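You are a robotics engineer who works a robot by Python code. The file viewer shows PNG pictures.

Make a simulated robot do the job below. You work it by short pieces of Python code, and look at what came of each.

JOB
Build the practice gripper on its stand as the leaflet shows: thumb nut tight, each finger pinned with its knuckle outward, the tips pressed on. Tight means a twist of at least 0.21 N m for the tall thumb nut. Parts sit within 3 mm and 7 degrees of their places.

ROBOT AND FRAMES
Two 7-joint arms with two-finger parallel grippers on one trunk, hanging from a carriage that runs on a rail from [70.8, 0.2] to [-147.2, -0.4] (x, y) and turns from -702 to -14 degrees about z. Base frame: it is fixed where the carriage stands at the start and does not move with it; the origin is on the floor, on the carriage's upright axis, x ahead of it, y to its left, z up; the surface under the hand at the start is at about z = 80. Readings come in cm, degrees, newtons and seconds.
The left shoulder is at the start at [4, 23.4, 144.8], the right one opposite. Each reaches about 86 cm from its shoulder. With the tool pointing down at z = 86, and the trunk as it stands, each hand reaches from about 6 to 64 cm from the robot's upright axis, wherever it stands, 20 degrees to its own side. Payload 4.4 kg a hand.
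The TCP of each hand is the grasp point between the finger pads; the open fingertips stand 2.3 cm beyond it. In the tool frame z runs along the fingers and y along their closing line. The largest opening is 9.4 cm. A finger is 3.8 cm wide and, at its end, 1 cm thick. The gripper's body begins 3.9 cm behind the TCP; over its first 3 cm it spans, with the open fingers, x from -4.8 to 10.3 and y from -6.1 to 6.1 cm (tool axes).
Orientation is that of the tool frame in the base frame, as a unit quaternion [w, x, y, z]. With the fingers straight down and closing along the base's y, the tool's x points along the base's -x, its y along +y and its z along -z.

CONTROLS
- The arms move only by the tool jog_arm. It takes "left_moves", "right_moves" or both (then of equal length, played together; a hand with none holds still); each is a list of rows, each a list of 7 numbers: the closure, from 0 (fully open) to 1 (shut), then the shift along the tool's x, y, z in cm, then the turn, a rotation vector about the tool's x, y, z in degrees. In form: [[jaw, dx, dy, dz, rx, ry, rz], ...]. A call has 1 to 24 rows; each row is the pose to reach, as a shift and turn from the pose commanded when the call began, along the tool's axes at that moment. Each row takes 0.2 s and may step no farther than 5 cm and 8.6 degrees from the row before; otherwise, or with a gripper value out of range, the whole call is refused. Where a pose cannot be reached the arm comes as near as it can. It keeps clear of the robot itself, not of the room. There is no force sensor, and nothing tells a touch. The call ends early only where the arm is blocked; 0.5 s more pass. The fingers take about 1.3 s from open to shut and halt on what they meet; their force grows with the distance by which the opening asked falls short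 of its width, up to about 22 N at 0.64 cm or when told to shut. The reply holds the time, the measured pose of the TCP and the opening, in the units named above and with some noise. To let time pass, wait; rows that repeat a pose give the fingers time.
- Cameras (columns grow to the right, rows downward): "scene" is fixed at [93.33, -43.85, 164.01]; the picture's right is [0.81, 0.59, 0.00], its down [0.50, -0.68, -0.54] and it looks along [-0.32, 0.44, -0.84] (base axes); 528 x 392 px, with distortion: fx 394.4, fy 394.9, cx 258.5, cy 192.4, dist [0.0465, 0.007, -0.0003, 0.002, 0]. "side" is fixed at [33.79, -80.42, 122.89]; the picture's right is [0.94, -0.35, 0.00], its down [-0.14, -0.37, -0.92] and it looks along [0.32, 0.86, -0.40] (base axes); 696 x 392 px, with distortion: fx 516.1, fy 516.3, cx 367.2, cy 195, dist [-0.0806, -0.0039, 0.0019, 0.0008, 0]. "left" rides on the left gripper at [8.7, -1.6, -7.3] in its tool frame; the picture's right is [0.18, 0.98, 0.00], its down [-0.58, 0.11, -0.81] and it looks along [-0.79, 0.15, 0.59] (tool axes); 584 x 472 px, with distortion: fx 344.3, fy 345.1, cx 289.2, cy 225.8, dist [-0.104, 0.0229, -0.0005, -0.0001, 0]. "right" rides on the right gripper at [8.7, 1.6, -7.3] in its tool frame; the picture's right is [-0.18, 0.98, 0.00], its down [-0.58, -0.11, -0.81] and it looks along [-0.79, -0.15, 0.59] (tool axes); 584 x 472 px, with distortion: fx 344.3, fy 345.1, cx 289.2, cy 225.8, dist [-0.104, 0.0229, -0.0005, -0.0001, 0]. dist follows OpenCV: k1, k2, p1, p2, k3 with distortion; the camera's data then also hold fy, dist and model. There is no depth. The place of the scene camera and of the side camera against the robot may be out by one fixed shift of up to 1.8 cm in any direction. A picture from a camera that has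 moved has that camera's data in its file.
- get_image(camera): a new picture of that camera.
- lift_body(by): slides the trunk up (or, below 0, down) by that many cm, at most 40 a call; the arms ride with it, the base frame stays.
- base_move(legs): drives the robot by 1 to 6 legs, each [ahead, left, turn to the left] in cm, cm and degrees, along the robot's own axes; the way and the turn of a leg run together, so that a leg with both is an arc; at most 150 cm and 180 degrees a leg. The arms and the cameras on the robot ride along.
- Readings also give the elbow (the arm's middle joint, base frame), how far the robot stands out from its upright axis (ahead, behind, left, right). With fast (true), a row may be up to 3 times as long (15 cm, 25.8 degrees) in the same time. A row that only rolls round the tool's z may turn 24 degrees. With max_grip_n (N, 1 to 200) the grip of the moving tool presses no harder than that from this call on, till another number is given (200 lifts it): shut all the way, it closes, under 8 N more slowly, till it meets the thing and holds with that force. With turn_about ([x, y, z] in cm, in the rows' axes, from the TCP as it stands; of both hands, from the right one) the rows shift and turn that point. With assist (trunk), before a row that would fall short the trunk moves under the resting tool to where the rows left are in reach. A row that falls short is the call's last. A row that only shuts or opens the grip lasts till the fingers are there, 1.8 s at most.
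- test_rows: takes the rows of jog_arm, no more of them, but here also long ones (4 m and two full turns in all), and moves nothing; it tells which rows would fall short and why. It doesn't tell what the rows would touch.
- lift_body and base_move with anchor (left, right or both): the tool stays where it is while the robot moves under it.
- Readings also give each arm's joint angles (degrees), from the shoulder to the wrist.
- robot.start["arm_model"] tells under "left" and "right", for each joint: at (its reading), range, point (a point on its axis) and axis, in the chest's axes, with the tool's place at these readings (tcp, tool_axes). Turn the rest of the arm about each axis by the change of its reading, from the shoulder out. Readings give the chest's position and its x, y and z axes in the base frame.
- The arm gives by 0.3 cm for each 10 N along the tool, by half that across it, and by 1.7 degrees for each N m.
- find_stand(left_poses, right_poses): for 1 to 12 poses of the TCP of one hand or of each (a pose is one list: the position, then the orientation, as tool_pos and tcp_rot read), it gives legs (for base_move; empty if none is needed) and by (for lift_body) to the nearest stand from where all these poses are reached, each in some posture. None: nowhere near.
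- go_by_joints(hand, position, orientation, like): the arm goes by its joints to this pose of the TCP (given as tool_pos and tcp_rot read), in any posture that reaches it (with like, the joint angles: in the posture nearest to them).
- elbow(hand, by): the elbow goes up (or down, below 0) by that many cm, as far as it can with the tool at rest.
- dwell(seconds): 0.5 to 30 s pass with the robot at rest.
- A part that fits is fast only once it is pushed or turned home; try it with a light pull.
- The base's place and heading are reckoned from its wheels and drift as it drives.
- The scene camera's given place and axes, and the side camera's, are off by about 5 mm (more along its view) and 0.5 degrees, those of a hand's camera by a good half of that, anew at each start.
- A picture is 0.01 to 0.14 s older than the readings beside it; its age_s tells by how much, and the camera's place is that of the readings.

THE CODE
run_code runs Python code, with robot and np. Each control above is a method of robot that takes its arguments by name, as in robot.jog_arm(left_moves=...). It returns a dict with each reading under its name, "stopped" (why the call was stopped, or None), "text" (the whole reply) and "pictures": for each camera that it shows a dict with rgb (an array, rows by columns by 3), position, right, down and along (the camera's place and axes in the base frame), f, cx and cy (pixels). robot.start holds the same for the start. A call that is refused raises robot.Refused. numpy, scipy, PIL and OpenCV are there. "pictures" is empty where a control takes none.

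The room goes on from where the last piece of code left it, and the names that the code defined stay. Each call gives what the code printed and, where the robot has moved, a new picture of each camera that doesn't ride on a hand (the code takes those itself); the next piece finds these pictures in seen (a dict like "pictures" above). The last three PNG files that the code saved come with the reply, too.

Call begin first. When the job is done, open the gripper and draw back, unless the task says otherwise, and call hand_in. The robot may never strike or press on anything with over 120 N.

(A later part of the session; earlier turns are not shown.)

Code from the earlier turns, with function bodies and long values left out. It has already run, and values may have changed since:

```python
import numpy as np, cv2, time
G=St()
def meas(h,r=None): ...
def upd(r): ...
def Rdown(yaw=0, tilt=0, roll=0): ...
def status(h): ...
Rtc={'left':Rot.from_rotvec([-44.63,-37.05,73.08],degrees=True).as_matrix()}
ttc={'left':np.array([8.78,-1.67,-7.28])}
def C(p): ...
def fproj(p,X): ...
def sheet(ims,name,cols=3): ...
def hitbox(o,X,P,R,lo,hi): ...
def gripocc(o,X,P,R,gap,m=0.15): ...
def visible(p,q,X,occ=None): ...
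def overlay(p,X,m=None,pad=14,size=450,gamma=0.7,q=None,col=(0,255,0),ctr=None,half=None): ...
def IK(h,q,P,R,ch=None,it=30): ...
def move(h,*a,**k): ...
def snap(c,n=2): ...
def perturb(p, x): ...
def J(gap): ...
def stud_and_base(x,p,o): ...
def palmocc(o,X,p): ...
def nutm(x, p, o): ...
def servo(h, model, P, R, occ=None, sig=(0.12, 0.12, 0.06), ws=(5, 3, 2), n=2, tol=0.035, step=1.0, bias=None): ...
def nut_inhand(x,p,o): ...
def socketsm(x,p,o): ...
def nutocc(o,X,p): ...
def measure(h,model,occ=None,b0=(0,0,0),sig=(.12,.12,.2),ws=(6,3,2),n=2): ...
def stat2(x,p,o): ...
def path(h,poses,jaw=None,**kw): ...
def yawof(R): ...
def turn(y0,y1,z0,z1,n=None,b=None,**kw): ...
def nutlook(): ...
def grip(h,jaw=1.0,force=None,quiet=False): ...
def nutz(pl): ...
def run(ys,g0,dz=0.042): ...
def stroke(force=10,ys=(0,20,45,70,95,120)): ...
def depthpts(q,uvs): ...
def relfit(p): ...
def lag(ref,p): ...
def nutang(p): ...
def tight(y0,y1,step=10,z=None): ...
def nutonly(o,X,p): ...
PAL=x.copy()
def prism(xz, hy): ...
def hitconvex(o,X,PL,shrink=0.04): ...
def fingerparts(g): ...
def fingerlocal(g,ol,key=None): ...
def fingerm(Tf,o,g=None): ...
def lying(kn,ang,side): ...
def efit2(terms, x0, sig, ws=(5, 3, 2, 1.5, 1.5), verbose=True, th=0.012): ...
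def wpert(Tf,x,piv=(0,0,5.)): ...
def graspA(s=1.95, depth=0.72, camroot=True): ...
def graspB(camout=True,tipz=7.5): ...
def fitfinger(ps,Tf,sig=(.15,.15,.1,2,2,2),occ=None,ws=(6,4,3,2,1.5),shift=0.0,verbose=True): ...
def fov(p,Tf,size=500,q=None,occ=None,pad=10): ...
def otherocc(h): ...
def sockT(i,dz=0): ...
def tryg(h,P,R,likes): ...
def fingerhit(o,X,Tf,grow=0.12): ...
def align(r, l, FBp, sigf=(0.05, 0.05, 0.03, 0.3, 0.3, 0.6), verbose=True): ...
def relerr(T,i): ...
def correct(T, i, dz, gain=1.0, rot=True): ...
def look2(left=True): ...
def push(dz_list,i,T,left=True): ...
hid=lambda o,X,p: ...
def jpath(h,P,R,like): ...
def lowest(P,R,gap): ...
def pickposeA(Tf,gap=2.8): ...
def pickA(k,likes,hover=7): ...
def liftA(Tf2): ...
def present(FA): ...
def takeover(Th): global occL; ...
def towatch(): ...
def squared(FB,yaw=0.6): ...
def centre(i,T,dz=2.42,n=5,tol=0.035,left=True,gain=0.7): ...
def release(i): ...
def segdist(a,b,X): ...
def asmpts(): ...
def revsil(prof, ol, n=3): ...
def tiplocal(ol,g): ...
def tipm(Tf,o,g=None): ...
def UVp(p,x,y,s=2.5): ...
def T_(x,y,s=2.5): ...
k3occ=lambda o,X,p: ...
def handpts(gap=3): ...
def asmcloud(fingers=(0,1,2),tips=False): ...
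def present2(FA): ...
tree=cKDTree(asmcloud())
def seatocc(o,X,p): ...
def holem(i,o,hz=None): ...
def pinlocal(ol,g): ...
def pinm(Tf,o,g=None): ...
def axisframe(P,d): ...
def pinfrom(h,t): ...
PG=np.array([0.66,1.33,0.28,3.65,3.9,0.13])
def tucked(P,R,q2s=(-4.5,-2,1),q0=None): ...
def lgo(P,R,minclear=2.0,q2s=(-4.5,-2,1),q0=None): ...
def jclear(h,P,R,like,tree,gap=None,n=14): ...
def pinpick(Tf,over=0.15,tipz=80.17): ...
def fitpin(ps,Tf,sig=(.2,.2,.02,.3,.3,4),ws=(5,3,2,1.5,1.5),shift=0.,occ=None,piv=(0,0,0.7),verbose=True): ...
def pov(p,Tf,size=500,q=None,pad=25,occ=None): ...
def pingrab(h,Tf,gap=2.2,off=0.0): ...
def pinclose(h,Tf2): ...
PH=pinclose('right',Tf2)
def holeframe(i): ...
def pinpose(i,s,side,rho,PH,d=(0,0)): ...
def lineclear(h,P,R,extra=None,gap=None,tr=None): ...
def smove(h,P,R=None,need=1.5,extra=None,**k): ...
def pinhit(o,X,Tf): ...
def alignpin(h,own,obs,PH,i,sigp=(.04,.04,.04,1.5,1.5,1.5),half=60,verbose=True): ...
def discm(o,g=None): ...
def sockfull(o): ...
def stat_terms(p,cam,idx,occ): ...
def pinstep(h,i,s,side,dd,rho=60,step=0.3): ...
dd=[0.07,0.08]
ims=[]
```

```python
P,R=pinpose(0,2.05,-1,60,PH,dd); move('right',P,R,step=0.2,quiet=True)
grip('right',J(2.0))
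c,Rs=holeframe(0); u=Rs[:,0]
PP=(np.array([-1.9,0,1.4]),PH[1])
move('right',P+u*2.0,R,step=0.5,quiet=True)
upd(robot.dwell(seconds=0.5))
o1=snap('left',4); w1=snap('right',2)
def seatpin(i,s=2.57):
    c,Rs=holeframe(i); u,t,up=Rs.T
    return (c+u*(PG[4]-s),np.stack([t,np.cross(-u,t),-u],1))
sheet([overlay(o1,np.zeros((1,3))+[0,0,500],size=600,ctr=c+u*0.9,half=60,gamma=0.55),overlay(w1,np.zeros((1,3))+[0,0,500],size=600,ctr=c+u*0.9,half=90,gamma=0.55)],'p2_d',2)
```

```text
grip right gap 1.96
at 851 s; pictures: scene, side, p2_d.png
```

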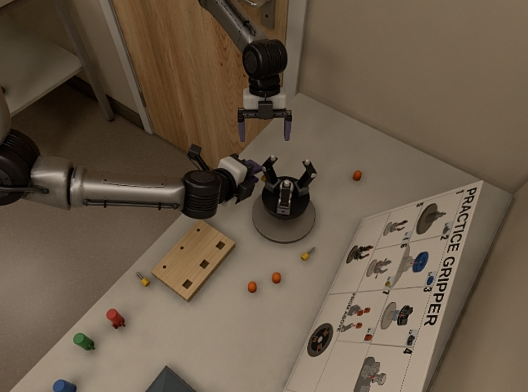

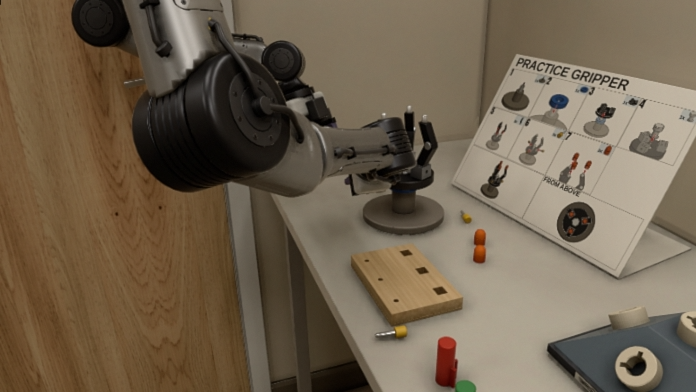

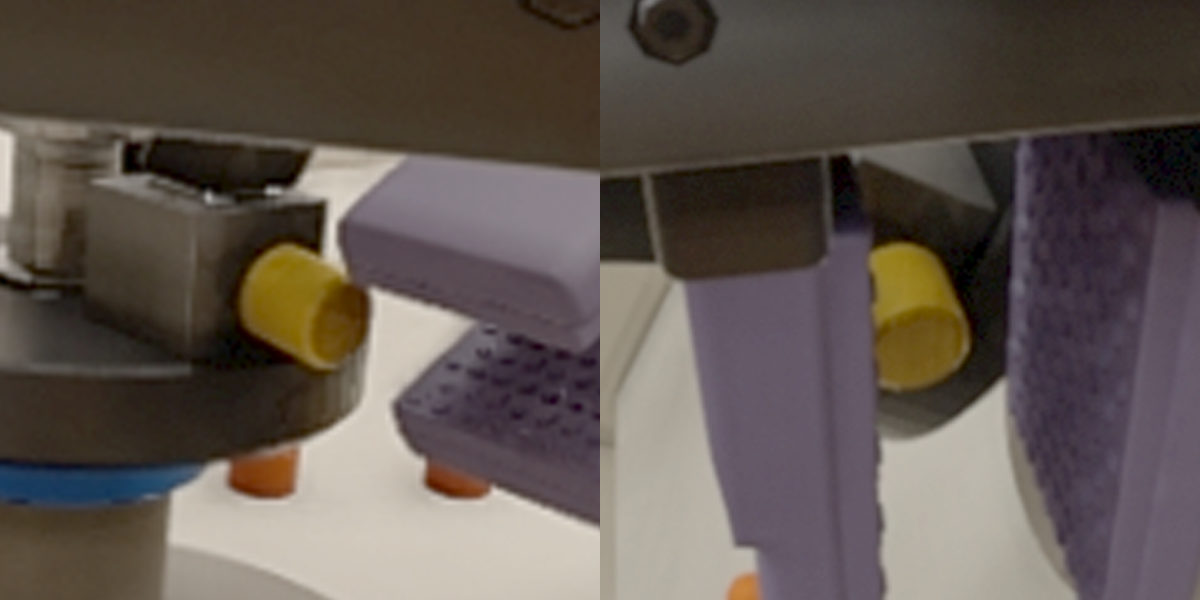

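```python
def measpin(obs,i,s0,pusher=None,verbose=False,half=45,size=450):
    c,Rs=holeframe(i); u=Rs[:,0]; oc=otherocc(pusher) if pusher else (lambda o,X,p: np.zeros(len(X),bool))
    T0=seatpin(i,s0)
    def Tf(x):
        T=wpert(T0,np.r_[Rs@x[6:9],Rs@np.r_[0,x[9:11]]],(0,0,2.0)); return T
    def occS(o,X,p):
        m=seatocc(o,X,p)|oc(o,X,p)|pinhit(o,X,T0)
        for j,T in PINS_D.items():
            if j!=i: m|=pinhit(o,X,T)
        return m
    occP=lambda o,X,p: oc(o,X,p)|((X-c)@u<max(2.57-s0,0)-0.05)|hitbox(o,X,*sockT(i,2.26),[-1.3,-1.4,-2.2],[1.15,1.4,0.1])|seatocc(o,X,p)
    c0=lambda x:perturb(obs,x[:6])
    terms=stat_terms(obs,c0,range(6),occS)+[(obs,lambda x,o:pinm(Tf(x),o),c0,range(11),occP)]
    x,sd=efit2(terms,np.zeros(11),np.r_[[.15,.15,.15,.15,.15,.15],.2,.03,.03,1.5,1.5],ws=(5,4,3,2,1.5,1.5),verbose=verbose)
    print('pin depth %.2f +-%.2f'%(s0-x[6],sd[6]),x[7:].round(2),'cam',x[:6].round(2))
    q=c0(x); o=q['position']; XX=[]
    for t in terms:
        X,Tn,m=t[1](x,o); XX.append(X[m&visible(obs,q,X,t[4])])
    return s0-x[6],overlay(obs,np.concatenate(XX),q=q,size=size,ctr=c+u*0.9,half=half,gamma=0.6)
PINS_D={}
d0,im0=measpin(o1,0,2.1,'right')
grip('right',1,quiet=False)
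P,R=pinpose(0,1.7,-1,60,PP,dd); move('right',P,R,step=0.4,quiet=True)
ims=[im0]
for s in (2.1,2.35):
    P,R=pinpose(0,s,-1,60,PP,dd); move('right',P,R,step=0.15,quiet=True); upd(robot.dwell(seconds=0.5)); status('right')
    o=snap('left',4); d,im=measpin(o,0,max(s,d0),'right'); ims.append(im)
sheet(ims,'p2_e',3)
```

```text
pin depth 2.11 +-0.05 [-0.01 -0.02  1.28 -0.47] cam [-0.28  0.27 -0.01  0.03  0.16 -0.01]
grip right gap 0.0
right pos [61.17 -2.68 90.8 ] err [ 0.202 -0.02   0.02 ] aerr [ 0.16  0.07 -0.11] gap 0.0 q [15.5, 19.2, -67.9, 85.9, 84.6, -44.7, 9.3] elb [36.41, -36.03, 110.38] t 854.8
pin depth 2.26 +-0.06 [-0.01 -0.01  0.52 -0.34] cam [-0.32  0.28 -0.    0.04  0.13  0.02]
right pos [61.4  -2.68 90.81] err [ 0.182 -0.008  0.03 ] aerr [ 0.16  0.07 -0.11] gap 0.0 q [15.7, 18.9, -67.8, 85.5, 84.8, -44.8, 9.1] elb [36.6, -35.92, 110.23] t 856.0
pin depth 2.38 +-0.20 [-0.01 -0.03  1.39 -0.54] cam [-0.33  0.28  0.01  0.04  0.14  0.03]
at 856 s; pictures: scene, side, p2_e.png
```

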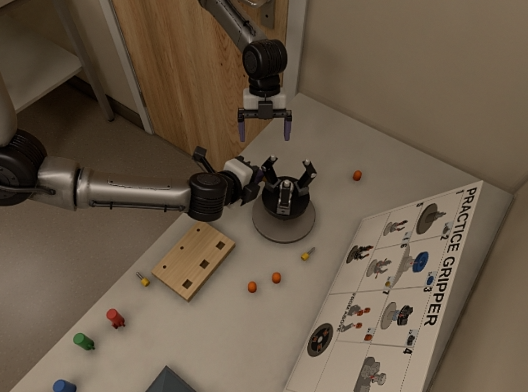

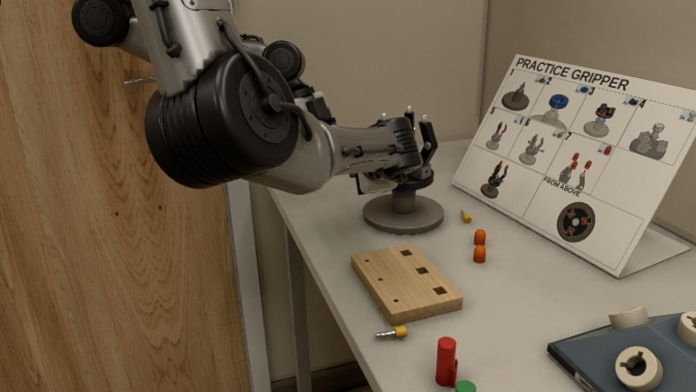

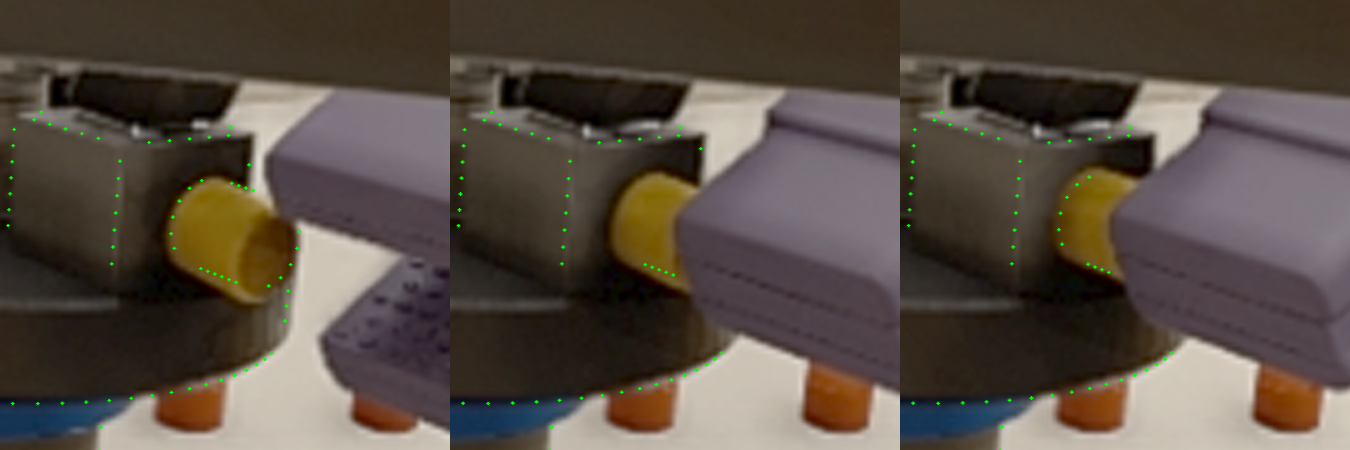

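```python
def yel(p,ctr,half=22):
    q=C(p); uv=fproj(q,np.array(ctr,float))[0]; a=p['rgb'].astype(float)
    Y=(a[...,0]+a[...,1])/2-1.6*a[...,2]
    return cv2.getRectSubPix(Y.astype(np.float32),(2*half,2*half),(float(uv[0]),float(uv[1])))
seq=[o1,o]
ims=[]
for s in (2.47,2.59):
    P,R=pinpose(0,s,-1,60,PP,dd); move('right',P,R,step=0.12,quiet=True); upd(robot.dwell(seconds=0.5)); status('right')
    o=snap('left',4); seq.append(o); d,im=measpin(o,0,s,'right')
sheet([overlay(o_,np.zeros((1,3))+[0,0,500],size=500,ctr=c+u*0.5,half=32,gamma=0.5) for o_ in seq],'p2_f',2)
```

```text
right pos [61.42 -2.69 90.79] err [ 0.082 -0.012  0.01 ] aerr [ 0.01  0.17 -0.05] gap 0.0 q [15.8, 18.8, -67.8, 85.3, 84.9, -45.0, 9.0] elb [36.82, -35.92, 110.48] t 857.1
pin depth 2.49 +-0.06 [-0.   -0.01  0.62 -0.2 ] cam [-0.36  0.27 -0.02  0.03  0.17  0.02]
right pos [61.42 -2.69 90.79] err [-0.038 -0.006  0.01 ] aerr [ 0.01  0.17 -0.05] gap 0.0 q [15.8, 18.8, -67.8, 85.3, 84.9, -45.0, 9.0] elb [36.82, -35.92, 110.48] t 857.9
pin depth 2.52 +-0.06 [-0.   -0.01  0.61 -0.11] cam [-0.36  0.27 -0.02  0.04  0.16  0.03]
at 858 s; pictures: scene, side, p2_f.png
```

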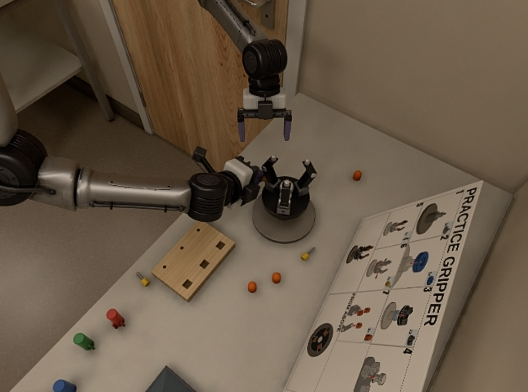

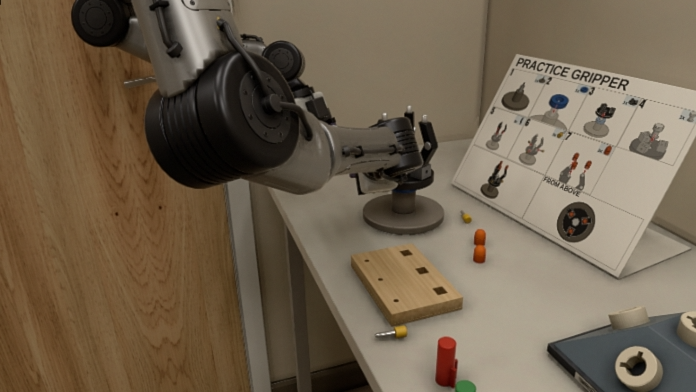

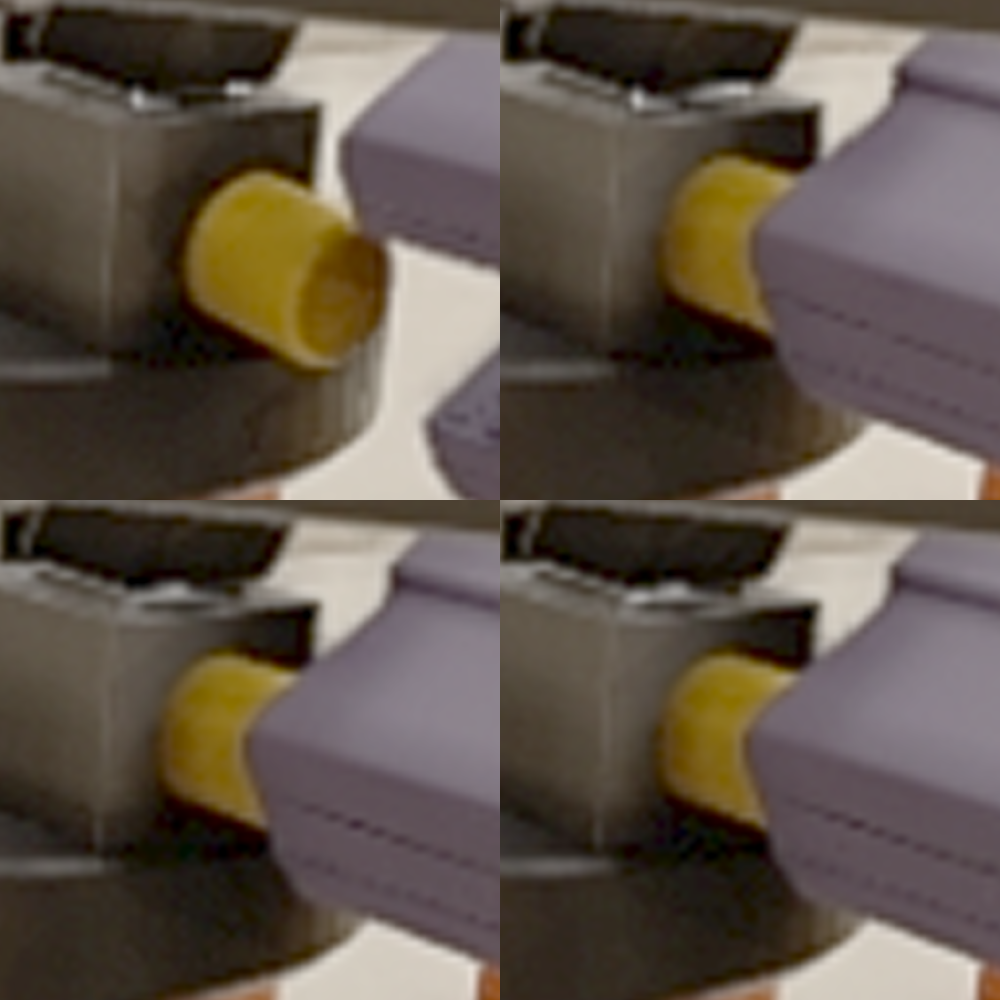

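```python
P,R=pinpose(0,0.9,-1,60,PP,dd); move('right',P,R,step=0.4,quiet=True); grip('right',J(3.0),quiet=True); upd(robot.dwell(seconds=0.5))
o2=snap('left',6); w2=snap('right',4)
d,im=measpin(o2,0,2.5,'right',size=600,half=36)
d_,im_=measpin(w2,0,2.5,None,size=600,half=70)
sheet([overlay(o1,np.zeros((1,3))+[0,0,500],size=600,ctr=c+u*0.9,half=36,gamma=0.5),overlay(o2,np.zeros((1,3))+[0,0,500],size=600,ctr=c+u*0.9,half=36,gamma=0.5),im,im_],'p2_g',2)
```

```text
pin depth 2.47 +-0.05 [-0.01 -0.01  0.96 -0.34] cam [-0.24  0.24 -0.02  0.03  0.16 -0.01]
pin depth 2.21 +-0.07 [ 0.01 -0.    0.67 -0.02] cam [ 0.13  0.16 -0.23  0.13 -0.07  0.01]
at 861 s; pictures: scene, side, p2_g.png
```

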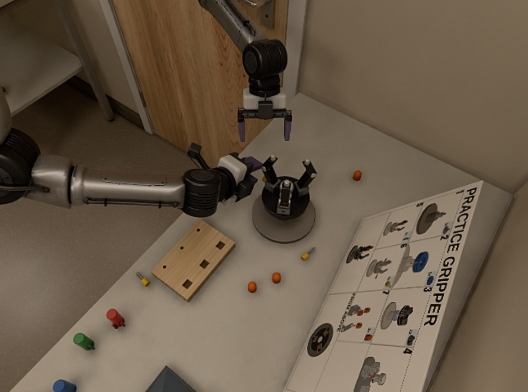

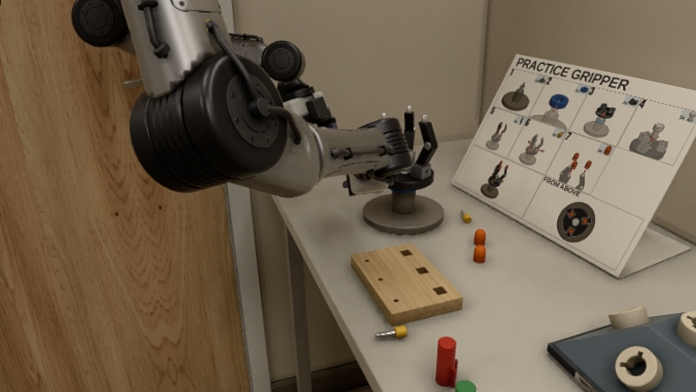

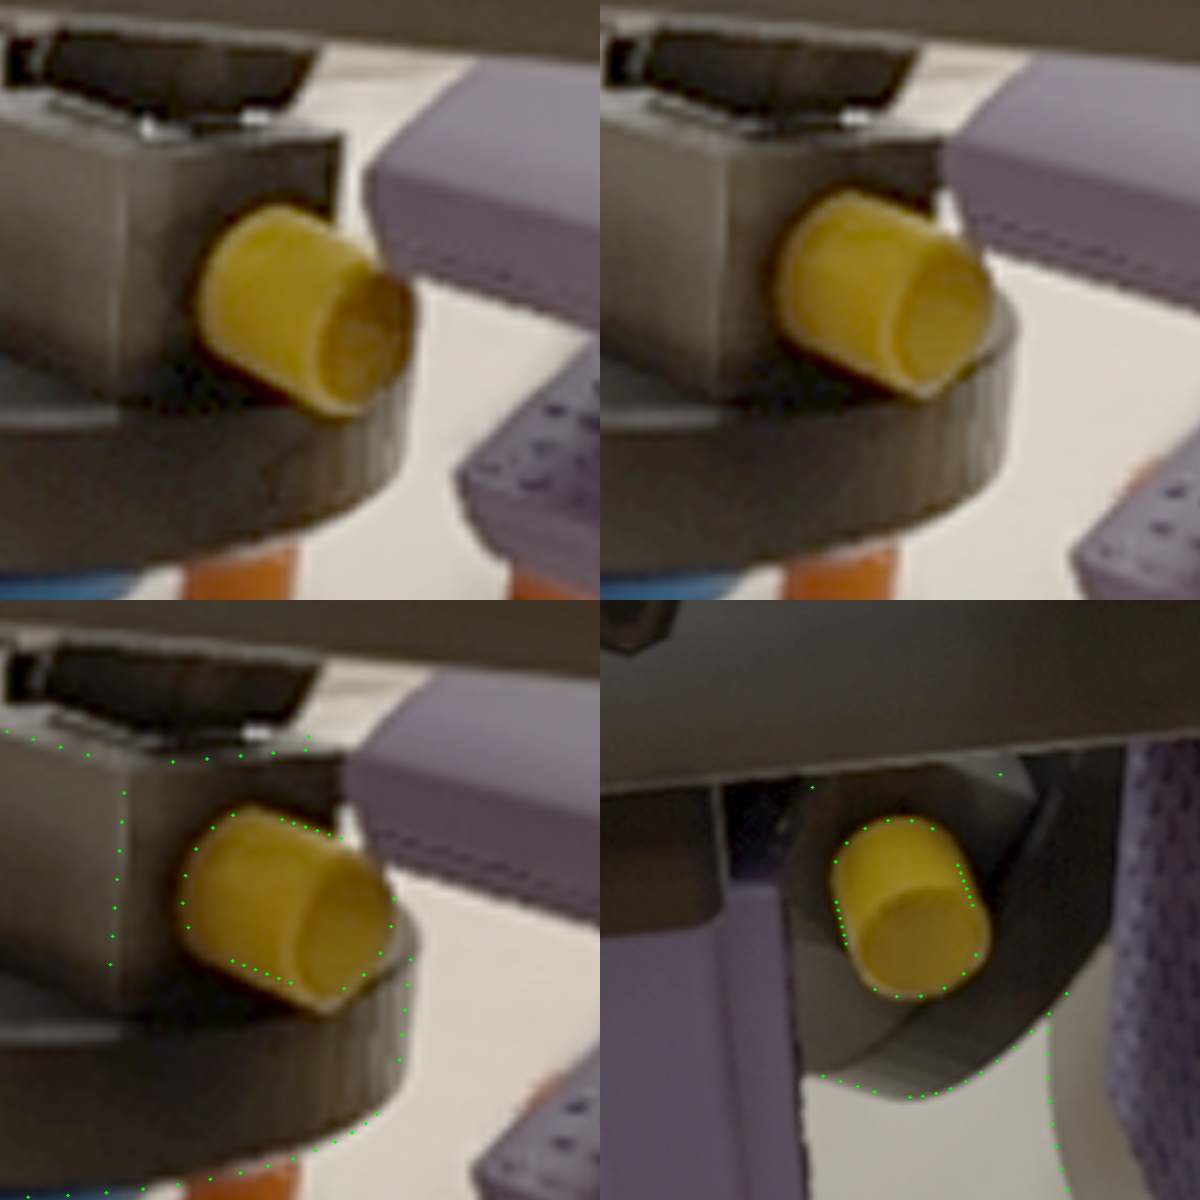

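```python
print(ttc,Rtc); print(C(o2)['position'])
```

```text
{'left': array([ 8.777, -1.655, -7.511]), 'right': array([ 8.49 ,  1.894, -7.311])} {'left': array([[ 0.185, -0.58 , -0.794],
       [ 0.983,  0.109,  0.149],
       [-0.001, -0.808,  0.59 ]]), 'right': array([[-0.184, -0.58 , -0.793],
       [ 0.983, -0.111, -0.147],
       [-0.003, -0.807,  0.591]])}
[47.953 16.611 95.676]
at 861 s; pictures: none, as the robot has not moved
```

```python
def camview(h,P,R):
    o=P+R@ttc[h]; return o,R@Rtc[h]
def sideposes(h,i,side,gap=9.4,Ds=(16,19,22,26),els=(15,22,28),tilts=(0,15,30,45),dys=(-30,-20,-10,0,10,20,30),need=2.0,uoff=0.15,top=8):
    c,Rs=holeframe(i); u,t,up=Rs.T; out=[]; q0=np.array(G.last[h+'_joint angles'])
    X=np.array([c+u*a+up*b for a in(-0.5,0,1.3) for b in(-0.7,0,1.0)])
    yaw0=np.degrees(np.arctan2(-side*t[1],-side*t[0]))
    for D in Ds:
        for el in els:
            o=c+u*uoff+side*t*D*np.cos(np.radians(el))+up*D*np.sin(np.radians(el))
            for dy in dys:
                for tl in tilts:
                    R=Rdown(yaw0+dy,tl); P=o-R@ttc[h]; Rc=R@Rtc[h]; v=(X-o)@Rc
                    if (abs(v[:,0]/v[:,2])>0.68).any() or (abs(v[:,1]/v[:,2])>0.56).any(): continue
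                    if gripocc(o,X,P,R,gap).any(): continue
                    W=P+handpts(gap)@R.T; d=tree.query(W)[0].min()
                    if d<need or W[:,2].min()<85: continue
                    q,e,elb=IK(h,q0,P,R,it=60)
                    if e>0.05: continue
                    out.append((D,el,round(yaw0+dy),tl,round(d,1),P.round(1),q.round(0),elb.round(0),R,P))
    out.sort(key=lambda a:(a[0],abs(a[6]-q0).max()))
    for k,a in enumerate(out[:top]): print(k,*a[:8])
    return out
cand=sideposes('right',0,+1,top=14)
```

```text
0 19 15 107 45 2.0 [62.2 -8.6 95.8] [ 31.  25. -77.  95.  80. -62. -74.] [ 43. -42. 115.]
1 22 28 77 30 2.7 [ 67.9 -10.6  98.2] [ 39.  26. -83. 102.  56. -56. -26.] [ 46. -44. 118.]
2 22 22 87 15 3.1 [ 66.  -11.9  93.4] [ 42.  22. -91.  97.  51. -65. -30.] [ 48. -42. 118.]
3 22 22 97 15 2.2 [ 64.2 -11.7  93.4] [ 42.  23. -92.  98.  52. -66. -39.] [ 48. -42. 118.]
4 22 15 87 30 2.5 [ 66.  -11.9  93.6] [ 36.  26. -83.  95.  61. -55. -44.] [ 45. -43. 117.]
5 22 28 107 15 3.1 [ 62.5 -10.8  95.5] [ 43.  23. -93. 103.  54. -69. -45.] [ 48. -43. 119.]
6 22 22 107 15 2.9 [ 62.4 -11.7  93.4] [ 42.  23. -93. 100.  53. -67. -48.] [ 48. -43. 118.]
7 22 15 77 45 3.3 [ 67.9 -12.3  96.5] [ 31.  29. -74.  97.  71. -45. -49.] [ 41. -44. 116.]
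8 22 15 97 30 2.3 [ 64.  -11.6  93.6] [ 36.  26. -84.  96.  64. -58. -54.] [ 44. -43. 117.]
9 22 28 107 30 3.0 [62.2 -9.9 98.2] [ 39.  26. -85. 104.  66. -66. -56.] [ 46. -44. 118.]
10 22 22 107 30 3.5 [ 62.1 -10.8  96.2] [ 38.  27. -84. 101.  66. -64. -59.] [ 45. -44. 117.]
11 22 15 107 30 3.5 [ 62.1 -11.7  93.6] [ 36.  26. -84.  97.  67. -62. -63.] [ 44. -43. 117.]
12 22 28 117 30 2.8 [ 60.3 -10.3  98.2] [ 39.  26. -85. 105.  68. -70. -65.] [ 46. -44. 118.]
13 22 15 97 45 2.2 [ 64.  -11.5  96.5] [ 31.  28. -74.  96.  80. -57. -68.] [ 42. -44. 116.]
at 861 s; pictures: none, as the robot has not moved
```

```python
P,R=G.cmd['right']
smove('right',P+u*2.5+[0,-3,1],R,need=0.5,step=1.5)
a=cand[2]
smove('right',[57,-13,96],Rdown(60,15),need=2)
grip('right',0,quiet=True)
smove('right',a[9],a[8],need=2)
upd(robot.dwell(seconds=0.5)); w3=snap('right',8)
d_,im_=measpin(w3,0,2.5,None,size=600,half=45)
sheet([overlay(w3,np.zeros((1,3))+[0,0,500],size=600,ctr=c+u*0.2,half=30,gamma=0.6),im_,overlay(w3,np.zeros((1,3))+[0,0,500],size=600,ctr=c-u*3,half=110,gamma=0.6)],'p2_h',3)
```

```text
clear 2.7 min z 87.7
right pos [57.41 -5.39 91.79] err [0.137 0.092 0.01 ] aerr [ 0.16  0.12 -0.2 ] gap 2.98 q [12.5, 26.0, -67.4, 93.9, 83.8, -44.0, 10.4] elb [33.29, -39.3, 110.87] t 862.3
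  clear 4.7 min z 88.6
right pos [ 57.15 -13.04  96.13] err [ 0.15 -0.04  0.13] aerr [ 0.25 -0.24 -0.11] gap 2.98 q [31.3, 32.0, -88.1, 116.8, 30.6, -71.2, 6.0] elb [40.16, -45.41, 116.18] t 864.9
  clear 3.1 min z 90.7
right pos [ 66.04 -11.88  93.29] err [ 0.07   0.055 -0.086] aerr [0.2  0.09 0.16] gap 9.38 q [43.2, 22.2, -92.5, 96.5, 51.2, -63.6, -29.3] elb [48.67, -42.28, 118.41] t 867.9
pin depth 2.44 +-0.02 [ 0.01 -0.02  1.65  0.68] cam [-0.02 -0.27  0.06  0.26  0.12 -0.06]
at 868 s; pictures: scene, side, p2_h.png
```

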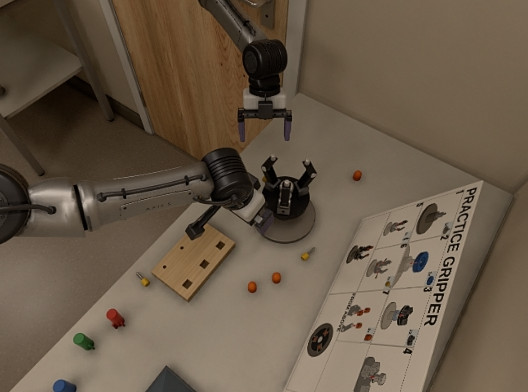

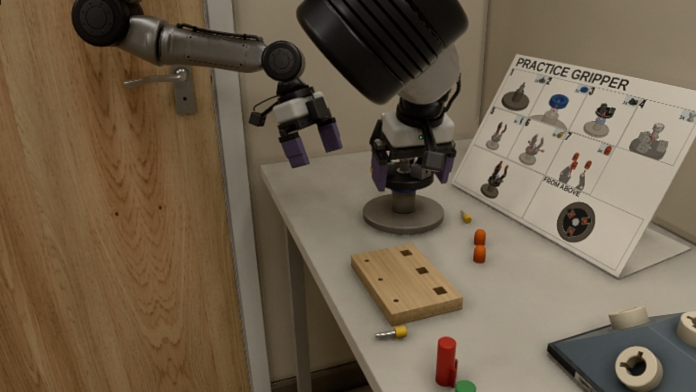

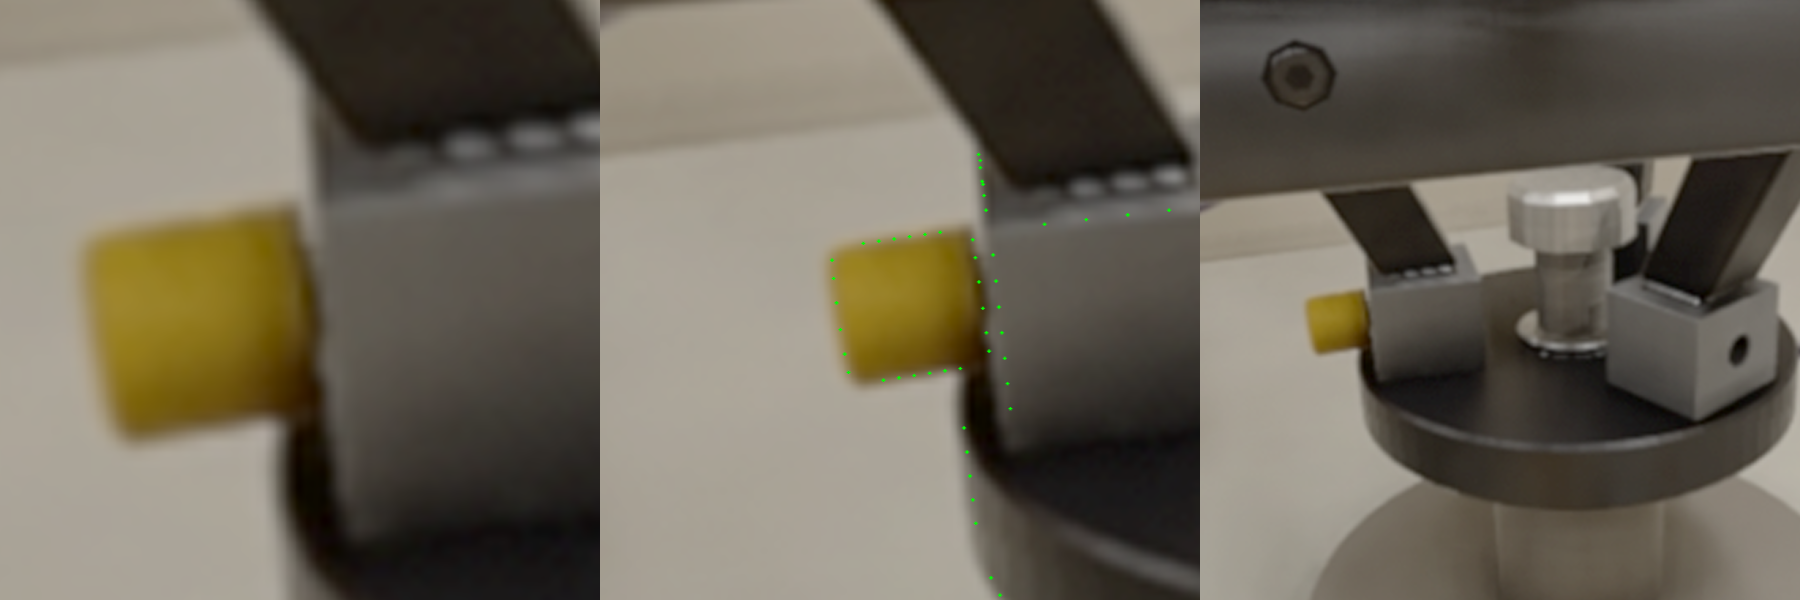

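```python
smove('right',[57,-13,96],Rdown(60,15),need=2)
grip('right',J(2.2),quiet=True)
P,R=pinpose(0,-1.0,-1,60,PH,dd)
smove('right',P+[0,-2,1],R,need=1.5)
move('right',P,R,step=1,quiet=True)
P,R=pinpose(0,1.9,-1,60,PH,dd); move('right',P,R,step=0.5,quiet=True); upd(robot.dwell(seconds=0.5)); status('right')
a0=snap('left',4)
sheet([overlay(a0,np.zeros((1,3))+[0,0,500],size=600,ctr=c+u*0.9,half=40,gamma=0.5)],'p2_i',1)
```

```text
clear 3.3 min z 90.9
right pos [ 57.09 -12.91  96.01] err [0.09 0.09 0.01] aerr [ 0.01 -0.25 -0.22] gap 9.38 q [31.9, 31.9, -89.1, 116.9, 30.6, -71.1, 7.0] elb [40.27, -45.43, 116.58] t 869.7
  clear 2.8 min z 89.0
right pos [59.04 -4.83 91.98] err [0.004 0.04  0.025] aerr [0.16 0.09 0.31] gap 2.21 q [14.7, 24.1, -68.1, 91.6, 84.9, -44.6, 10.4] elb [34.8, -38.9, 110.75] t 875.1
right pos [61.9  -3.05 91.08] err [-0.033 -0.04   0.125] aerr [0.16 0.09 0.31] gap 2.21 q [16.6, 18.8, -67.8, 84.9, 85.8, -45.5, 8.6] elb [37.3, -36.5, 110.45] t 878.1
at 878 s; pictures: scene, side, p2_i.png
```

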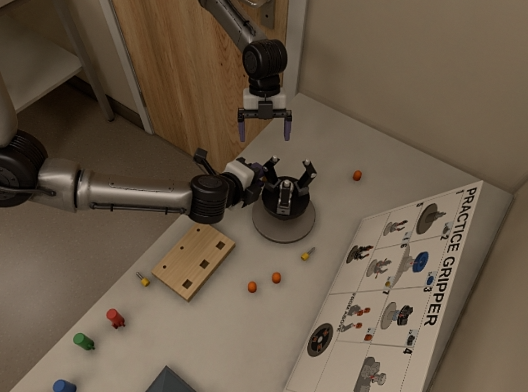

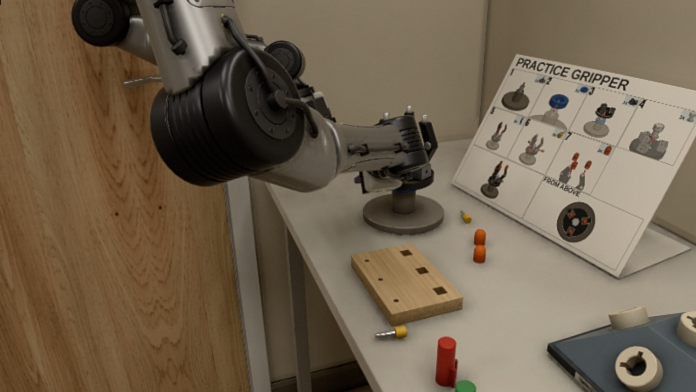

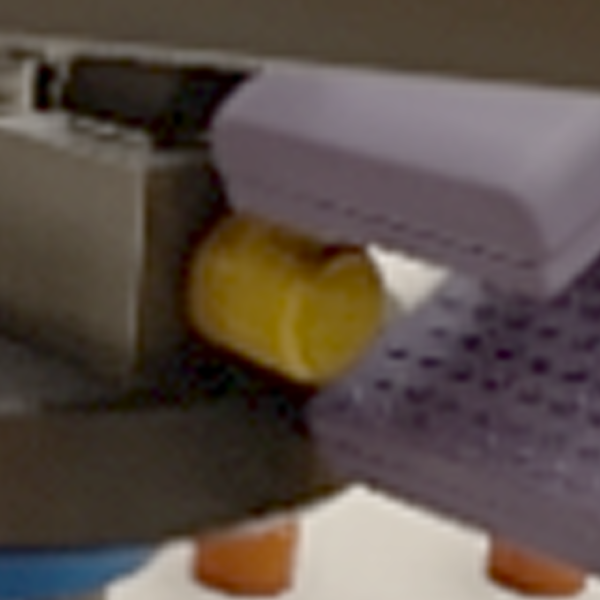

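```python
grip('right',1,2); upd(robot.dwell(seconds=1.0)); status('right'); a1=snap('left',4)
P,R=pinpose(0,1.5,-1,60,PH,dd); move('right',P,R,step=0.1,quiet=True); upd(robot.dwell(seconds=0.5)); status('right'); a2=snap('left',4)
sheet([overlay(a,np.zeros((1,3))+[0,0,500],size=600,ctr=c+u*0.9,half=40,gamma=0.5) for a in(a0,a1,a2)],'p2_j',3)
```

```text
grip right gap 1.32
right pos [62.04 -3.07 91.03] err [ 0.107 -0.06   0.075] aerr [0.16 0.09 0.31] gap 1.32 q [16.6, 18.9, -67.7, 84.8, 85.9, -45.6, 8.5] elb [37.21, -36.18, 110.34] t 881.2
right pos [61.58 -3.21 90.99] err [ 0.047 -0.219  0.035] aerr [0.16 0.05 0.15] gap 1.32 q [16.8, 19.5, -68.8, 85.4, 86.2, -44.5, 8.7] elb [37.44, -36.29, 110.52] t 883.4
at 883 s; pictures: scene, side, p2_j.png
```

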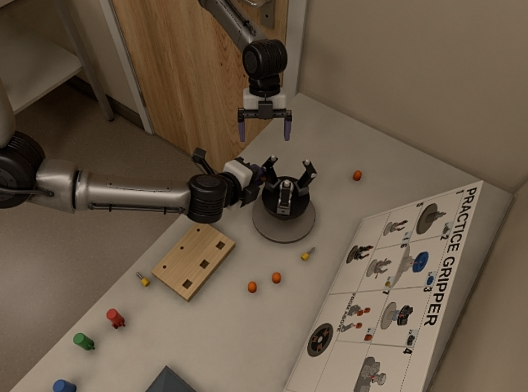

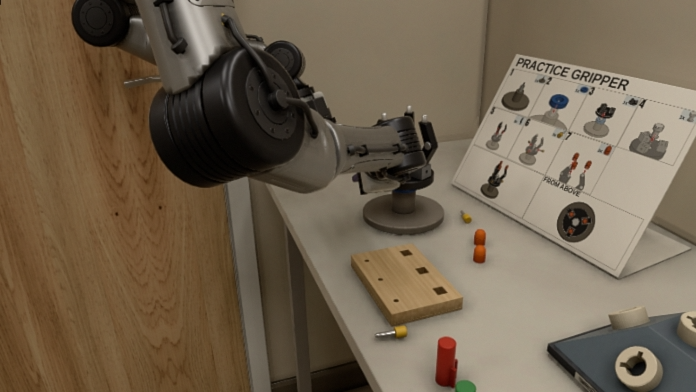

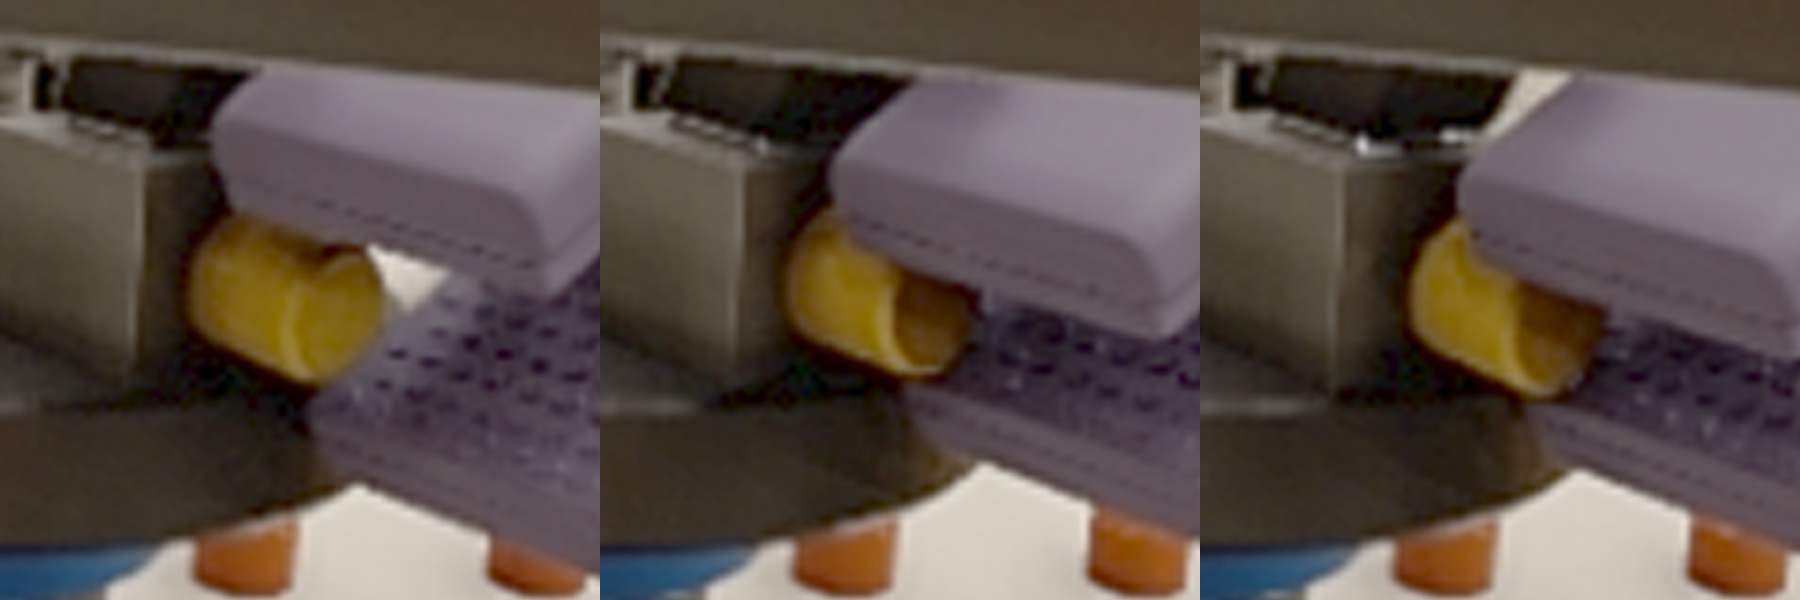

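```python
grip('right',J(2.1),200,quiet=True)
P,R=pinpose(0,0.2,-1,60,PH,dd); move('right',P,R,step=0.4,quiet=True); grip('right',1,quiet=True)
P,R=pinpose(0,1.7,-1,60,PP,dd); move('right',P,R,step=0.4,quiet=True); upd(robot.dwell(seconds=0.5))
def track(p0,p1,X,half=7,chan=None,d=None):
    q=C(p0); uv=fproj(q,np.array(X,float))[0]; d=np.array(d,float); e=(fproj(q,np.array(X,float)+0.1*d)[0]-uv)/0.1
    f=(lambda p:np.sqrt(p['rgb'].astype(np.float32).mean(2)+2)) if chan is None else (lambda p:chan(p['rgb'].astype(np.float32)))
    A=cv2.GaussianBlur(f(p0),(0,0),0.7);B=cv2.GaussianBlur(f(p1),(0,0),0.7)
    a=cv2.getRectSubPix(A,(2*half+1,2*half+1),tuple(map(float,uv))); a=a-a.mean(); ss=np.arange(-0.8,0.8,0.005); r=[]
    for s_ in ss:
        b=cv2.getRectSubPix(B,(2*half+1,2*half+1),tuple(map(float,uv+e*s_))); b=b-b.mean(); r.append((a*b).sum()/np.sqrt((a*a).sum()*(b*b).sum()))
    k=int(np.argmax(r)); return round(ss[k],3),round(r[k],2)
ychan=lambda a:(a[...,0]+a[...,1])/2-1.3*a[...,2]
t=Rs[:,1]; up=np.array([0,0,1.])
b0=snap('left',6); seq=[b0]
marks=dict(pin=(c+u*0.25-t*0.66,4,ychan),sock=(c-t*1.35+up*0.6,5,None),disc=(np.r_[PAL[:2],87.4]+5.3*np.array([np.cos(np.radians(195)),np.sin(np.radians(195)),0]),7,None),fing=(c-u*2.0-t*0.85+up*1.6,4,None))
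for s in (2.2,2.35,2.5,2.65,2.8):
    P,R=pinpose(0,s,-1,60,PP,dd); move('right',P,R,step=0.15,quiet=True); upd(robot.dwell(seconds=0.5))
    o=snap('left',6); seq.append(o)
    tr={k:track(b0,o,v[0],v[1],v[2],-u) for k,v in marks.items()}
    print(s,'lag %.2f'%((meas('right')[0]-P)@u),tr)
    if tr['sock'][0]>0.25: break
sheet([overlay(o_,np.array([v[0] for v in marks.values()]),size=500,ctr=c+u*0.2,half=45,gamma=0.5) for o_ in seq],'p2_k',3)
```

```text
2.2 lag 0.02 {'pin': (np.float64(0.14), np.float32(1.0)), 'sock': (np.float64(0.04), np.float32(0.98)), 'disc': (np.float64(0.0), np.float32(1.0)), 'fing': (np.float64(0.0), np.float32(1.0))}
2.35 lag 0.08 {'pin': (np.float64(0.32), np.float32(1.0)), 'sock': (np.float64(0.08), np.float32(0.96)), 'disc': (np.float64(0.005), np.float32(1.0)), 'fing': (np.float64(0.0), np.float32(1.0))}
2.5 lag 0.05 {'pin': (np.float64(0.375), np.float32(0.99)), 'sock': (np.float64(0.09), np.float32(0.95)), 'disc': (np.float64(0.03), np.float32(1.0)), 'fing': (np.float64(0.025), np.float32(0.99))}
2.65 lag 0.19 {'pin': (np.float64(0.47), np.float32(0.99)), 'sock': (np.float64(0.205), np.float32(0.96)), 'disc': (np.float64(0.1), np.float32(1.0)), 'fing': (np.float64(0.09), np.float32(0.98))}
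2.8 lag 0.20 {'pin': (np.float64(0.525), np.float32(0.99)), 'sock': (np.float64(0.215), np.float32(0.91)), 'disc': (np.float64(0.145), np.float32(0.99)), 'fing': (np.float64(0.145), np.float32(0.97))}
at 894 s; pictures: scene, side, p2_k.png
```

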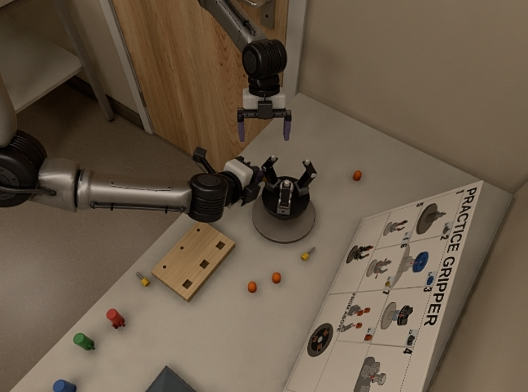

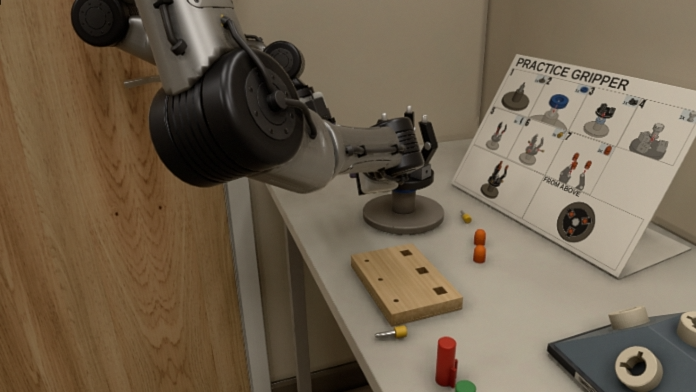

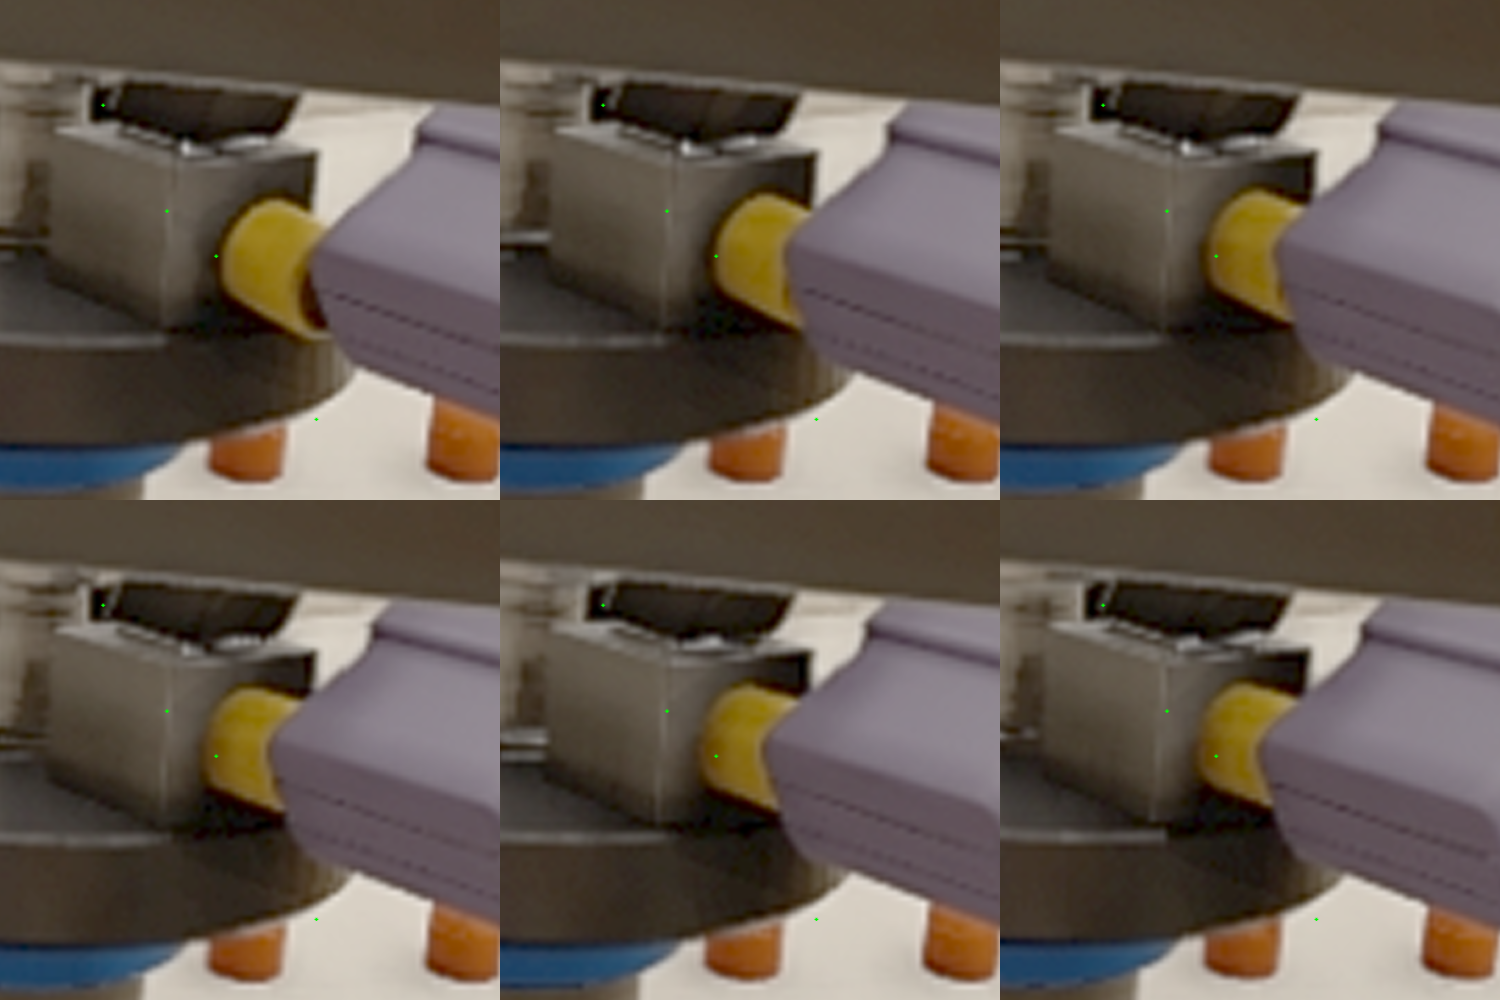

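```python
P,R=pinpose(0,1.7,-1,60,PP,dd); move('right',P,R,step=0.1,quiet=True); upd(robot.dwell(seconds=0.5))
o=snap('left',6); print({k:track(b0,o,v[0],v[1],v[2],-u) for k,v in marks.items()})
P,R=pinpose(0,-1,-1,60,PP,dd); smove('right',P+[0,-2,1],R,need=0.5)
smove('right',[57,-13,96],Rdown(60,15),need=2)
grip('right',0,quiet=True)
a=cand[2]; smove('right',a[9],a[8],need=2)
upd(robot.dwell(seconds=0.5)); w4=snap('right',8); o3=snap('left',6)
d_,im_=measpin(w4,0,2.5,None,size=600,half=45)
d,im=measpin(o3,0,2.5,'right',size=600,half=36)
sheet([overlay(w_,np.zeros((1,3))+[0,0,500],size=600,ctr=c+u*0.2,half=30,gamma=0.6) for w_ in(w3,w4)]+[im],'p2_l',3)
```

```text
{'pin': (np.float64(0.375), np.float32(1.0)), 'sock': (np.float64(0.03), np.float32(0.98)), 'disc': (np.float64(0.005), np.float32(1.0)), 'fing': (np.float64(0.005), np.float32(1.0))}
  clear 2.5 min z 88.4
right pos [57.93 -4.43 91.85] err [0.058 0.08  0.07 ] aerr [0.16 0.05 0.15] gap 0.0 q [13.7, 24.7, -68.9, 92.8, 83.9, -43.3, 10.9] elb [34.15, -38.93, 111.01] t 898.2
  clear 4.5 min z 89.5
right pos [ 57.08 -13.07  96.02] err [ 0.08 -0.07  0.02] aerr [ 0.23 -0.01  0.08] gap 0.0 q [32.5, 32.0, -89.5, 116.8, 31.1, -70.7, 6.9] elb [40.65, -45.79, 116.68] t 900.7
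  clear 3.1 min z 90.7
right pos [ 65.97 -11.85  93.52] err [-0.     0.085  0.144] aerr [0.21 0.26 0.1 ] gap 9.42 q [44.2, 22.0, -93.8, 96.5, 51.8, -62.9, -28.5] elb [48.97, -42.45, 118.98] t 904.1
pin depth 2.44 +-0.02 [ 0.01 -0.02  1.92  0.83] cam [-0.08 -0.2   0.03  0.26  0.19 -0.04]
pin depth 2.42 +-0.05 [-0.01 -0.01  1.25 -0.35] cam [-0.25  0.25 -0.01  0.03  0.18 -0.01]
at 905 s; pictures: scene, side, p2_l.png
```

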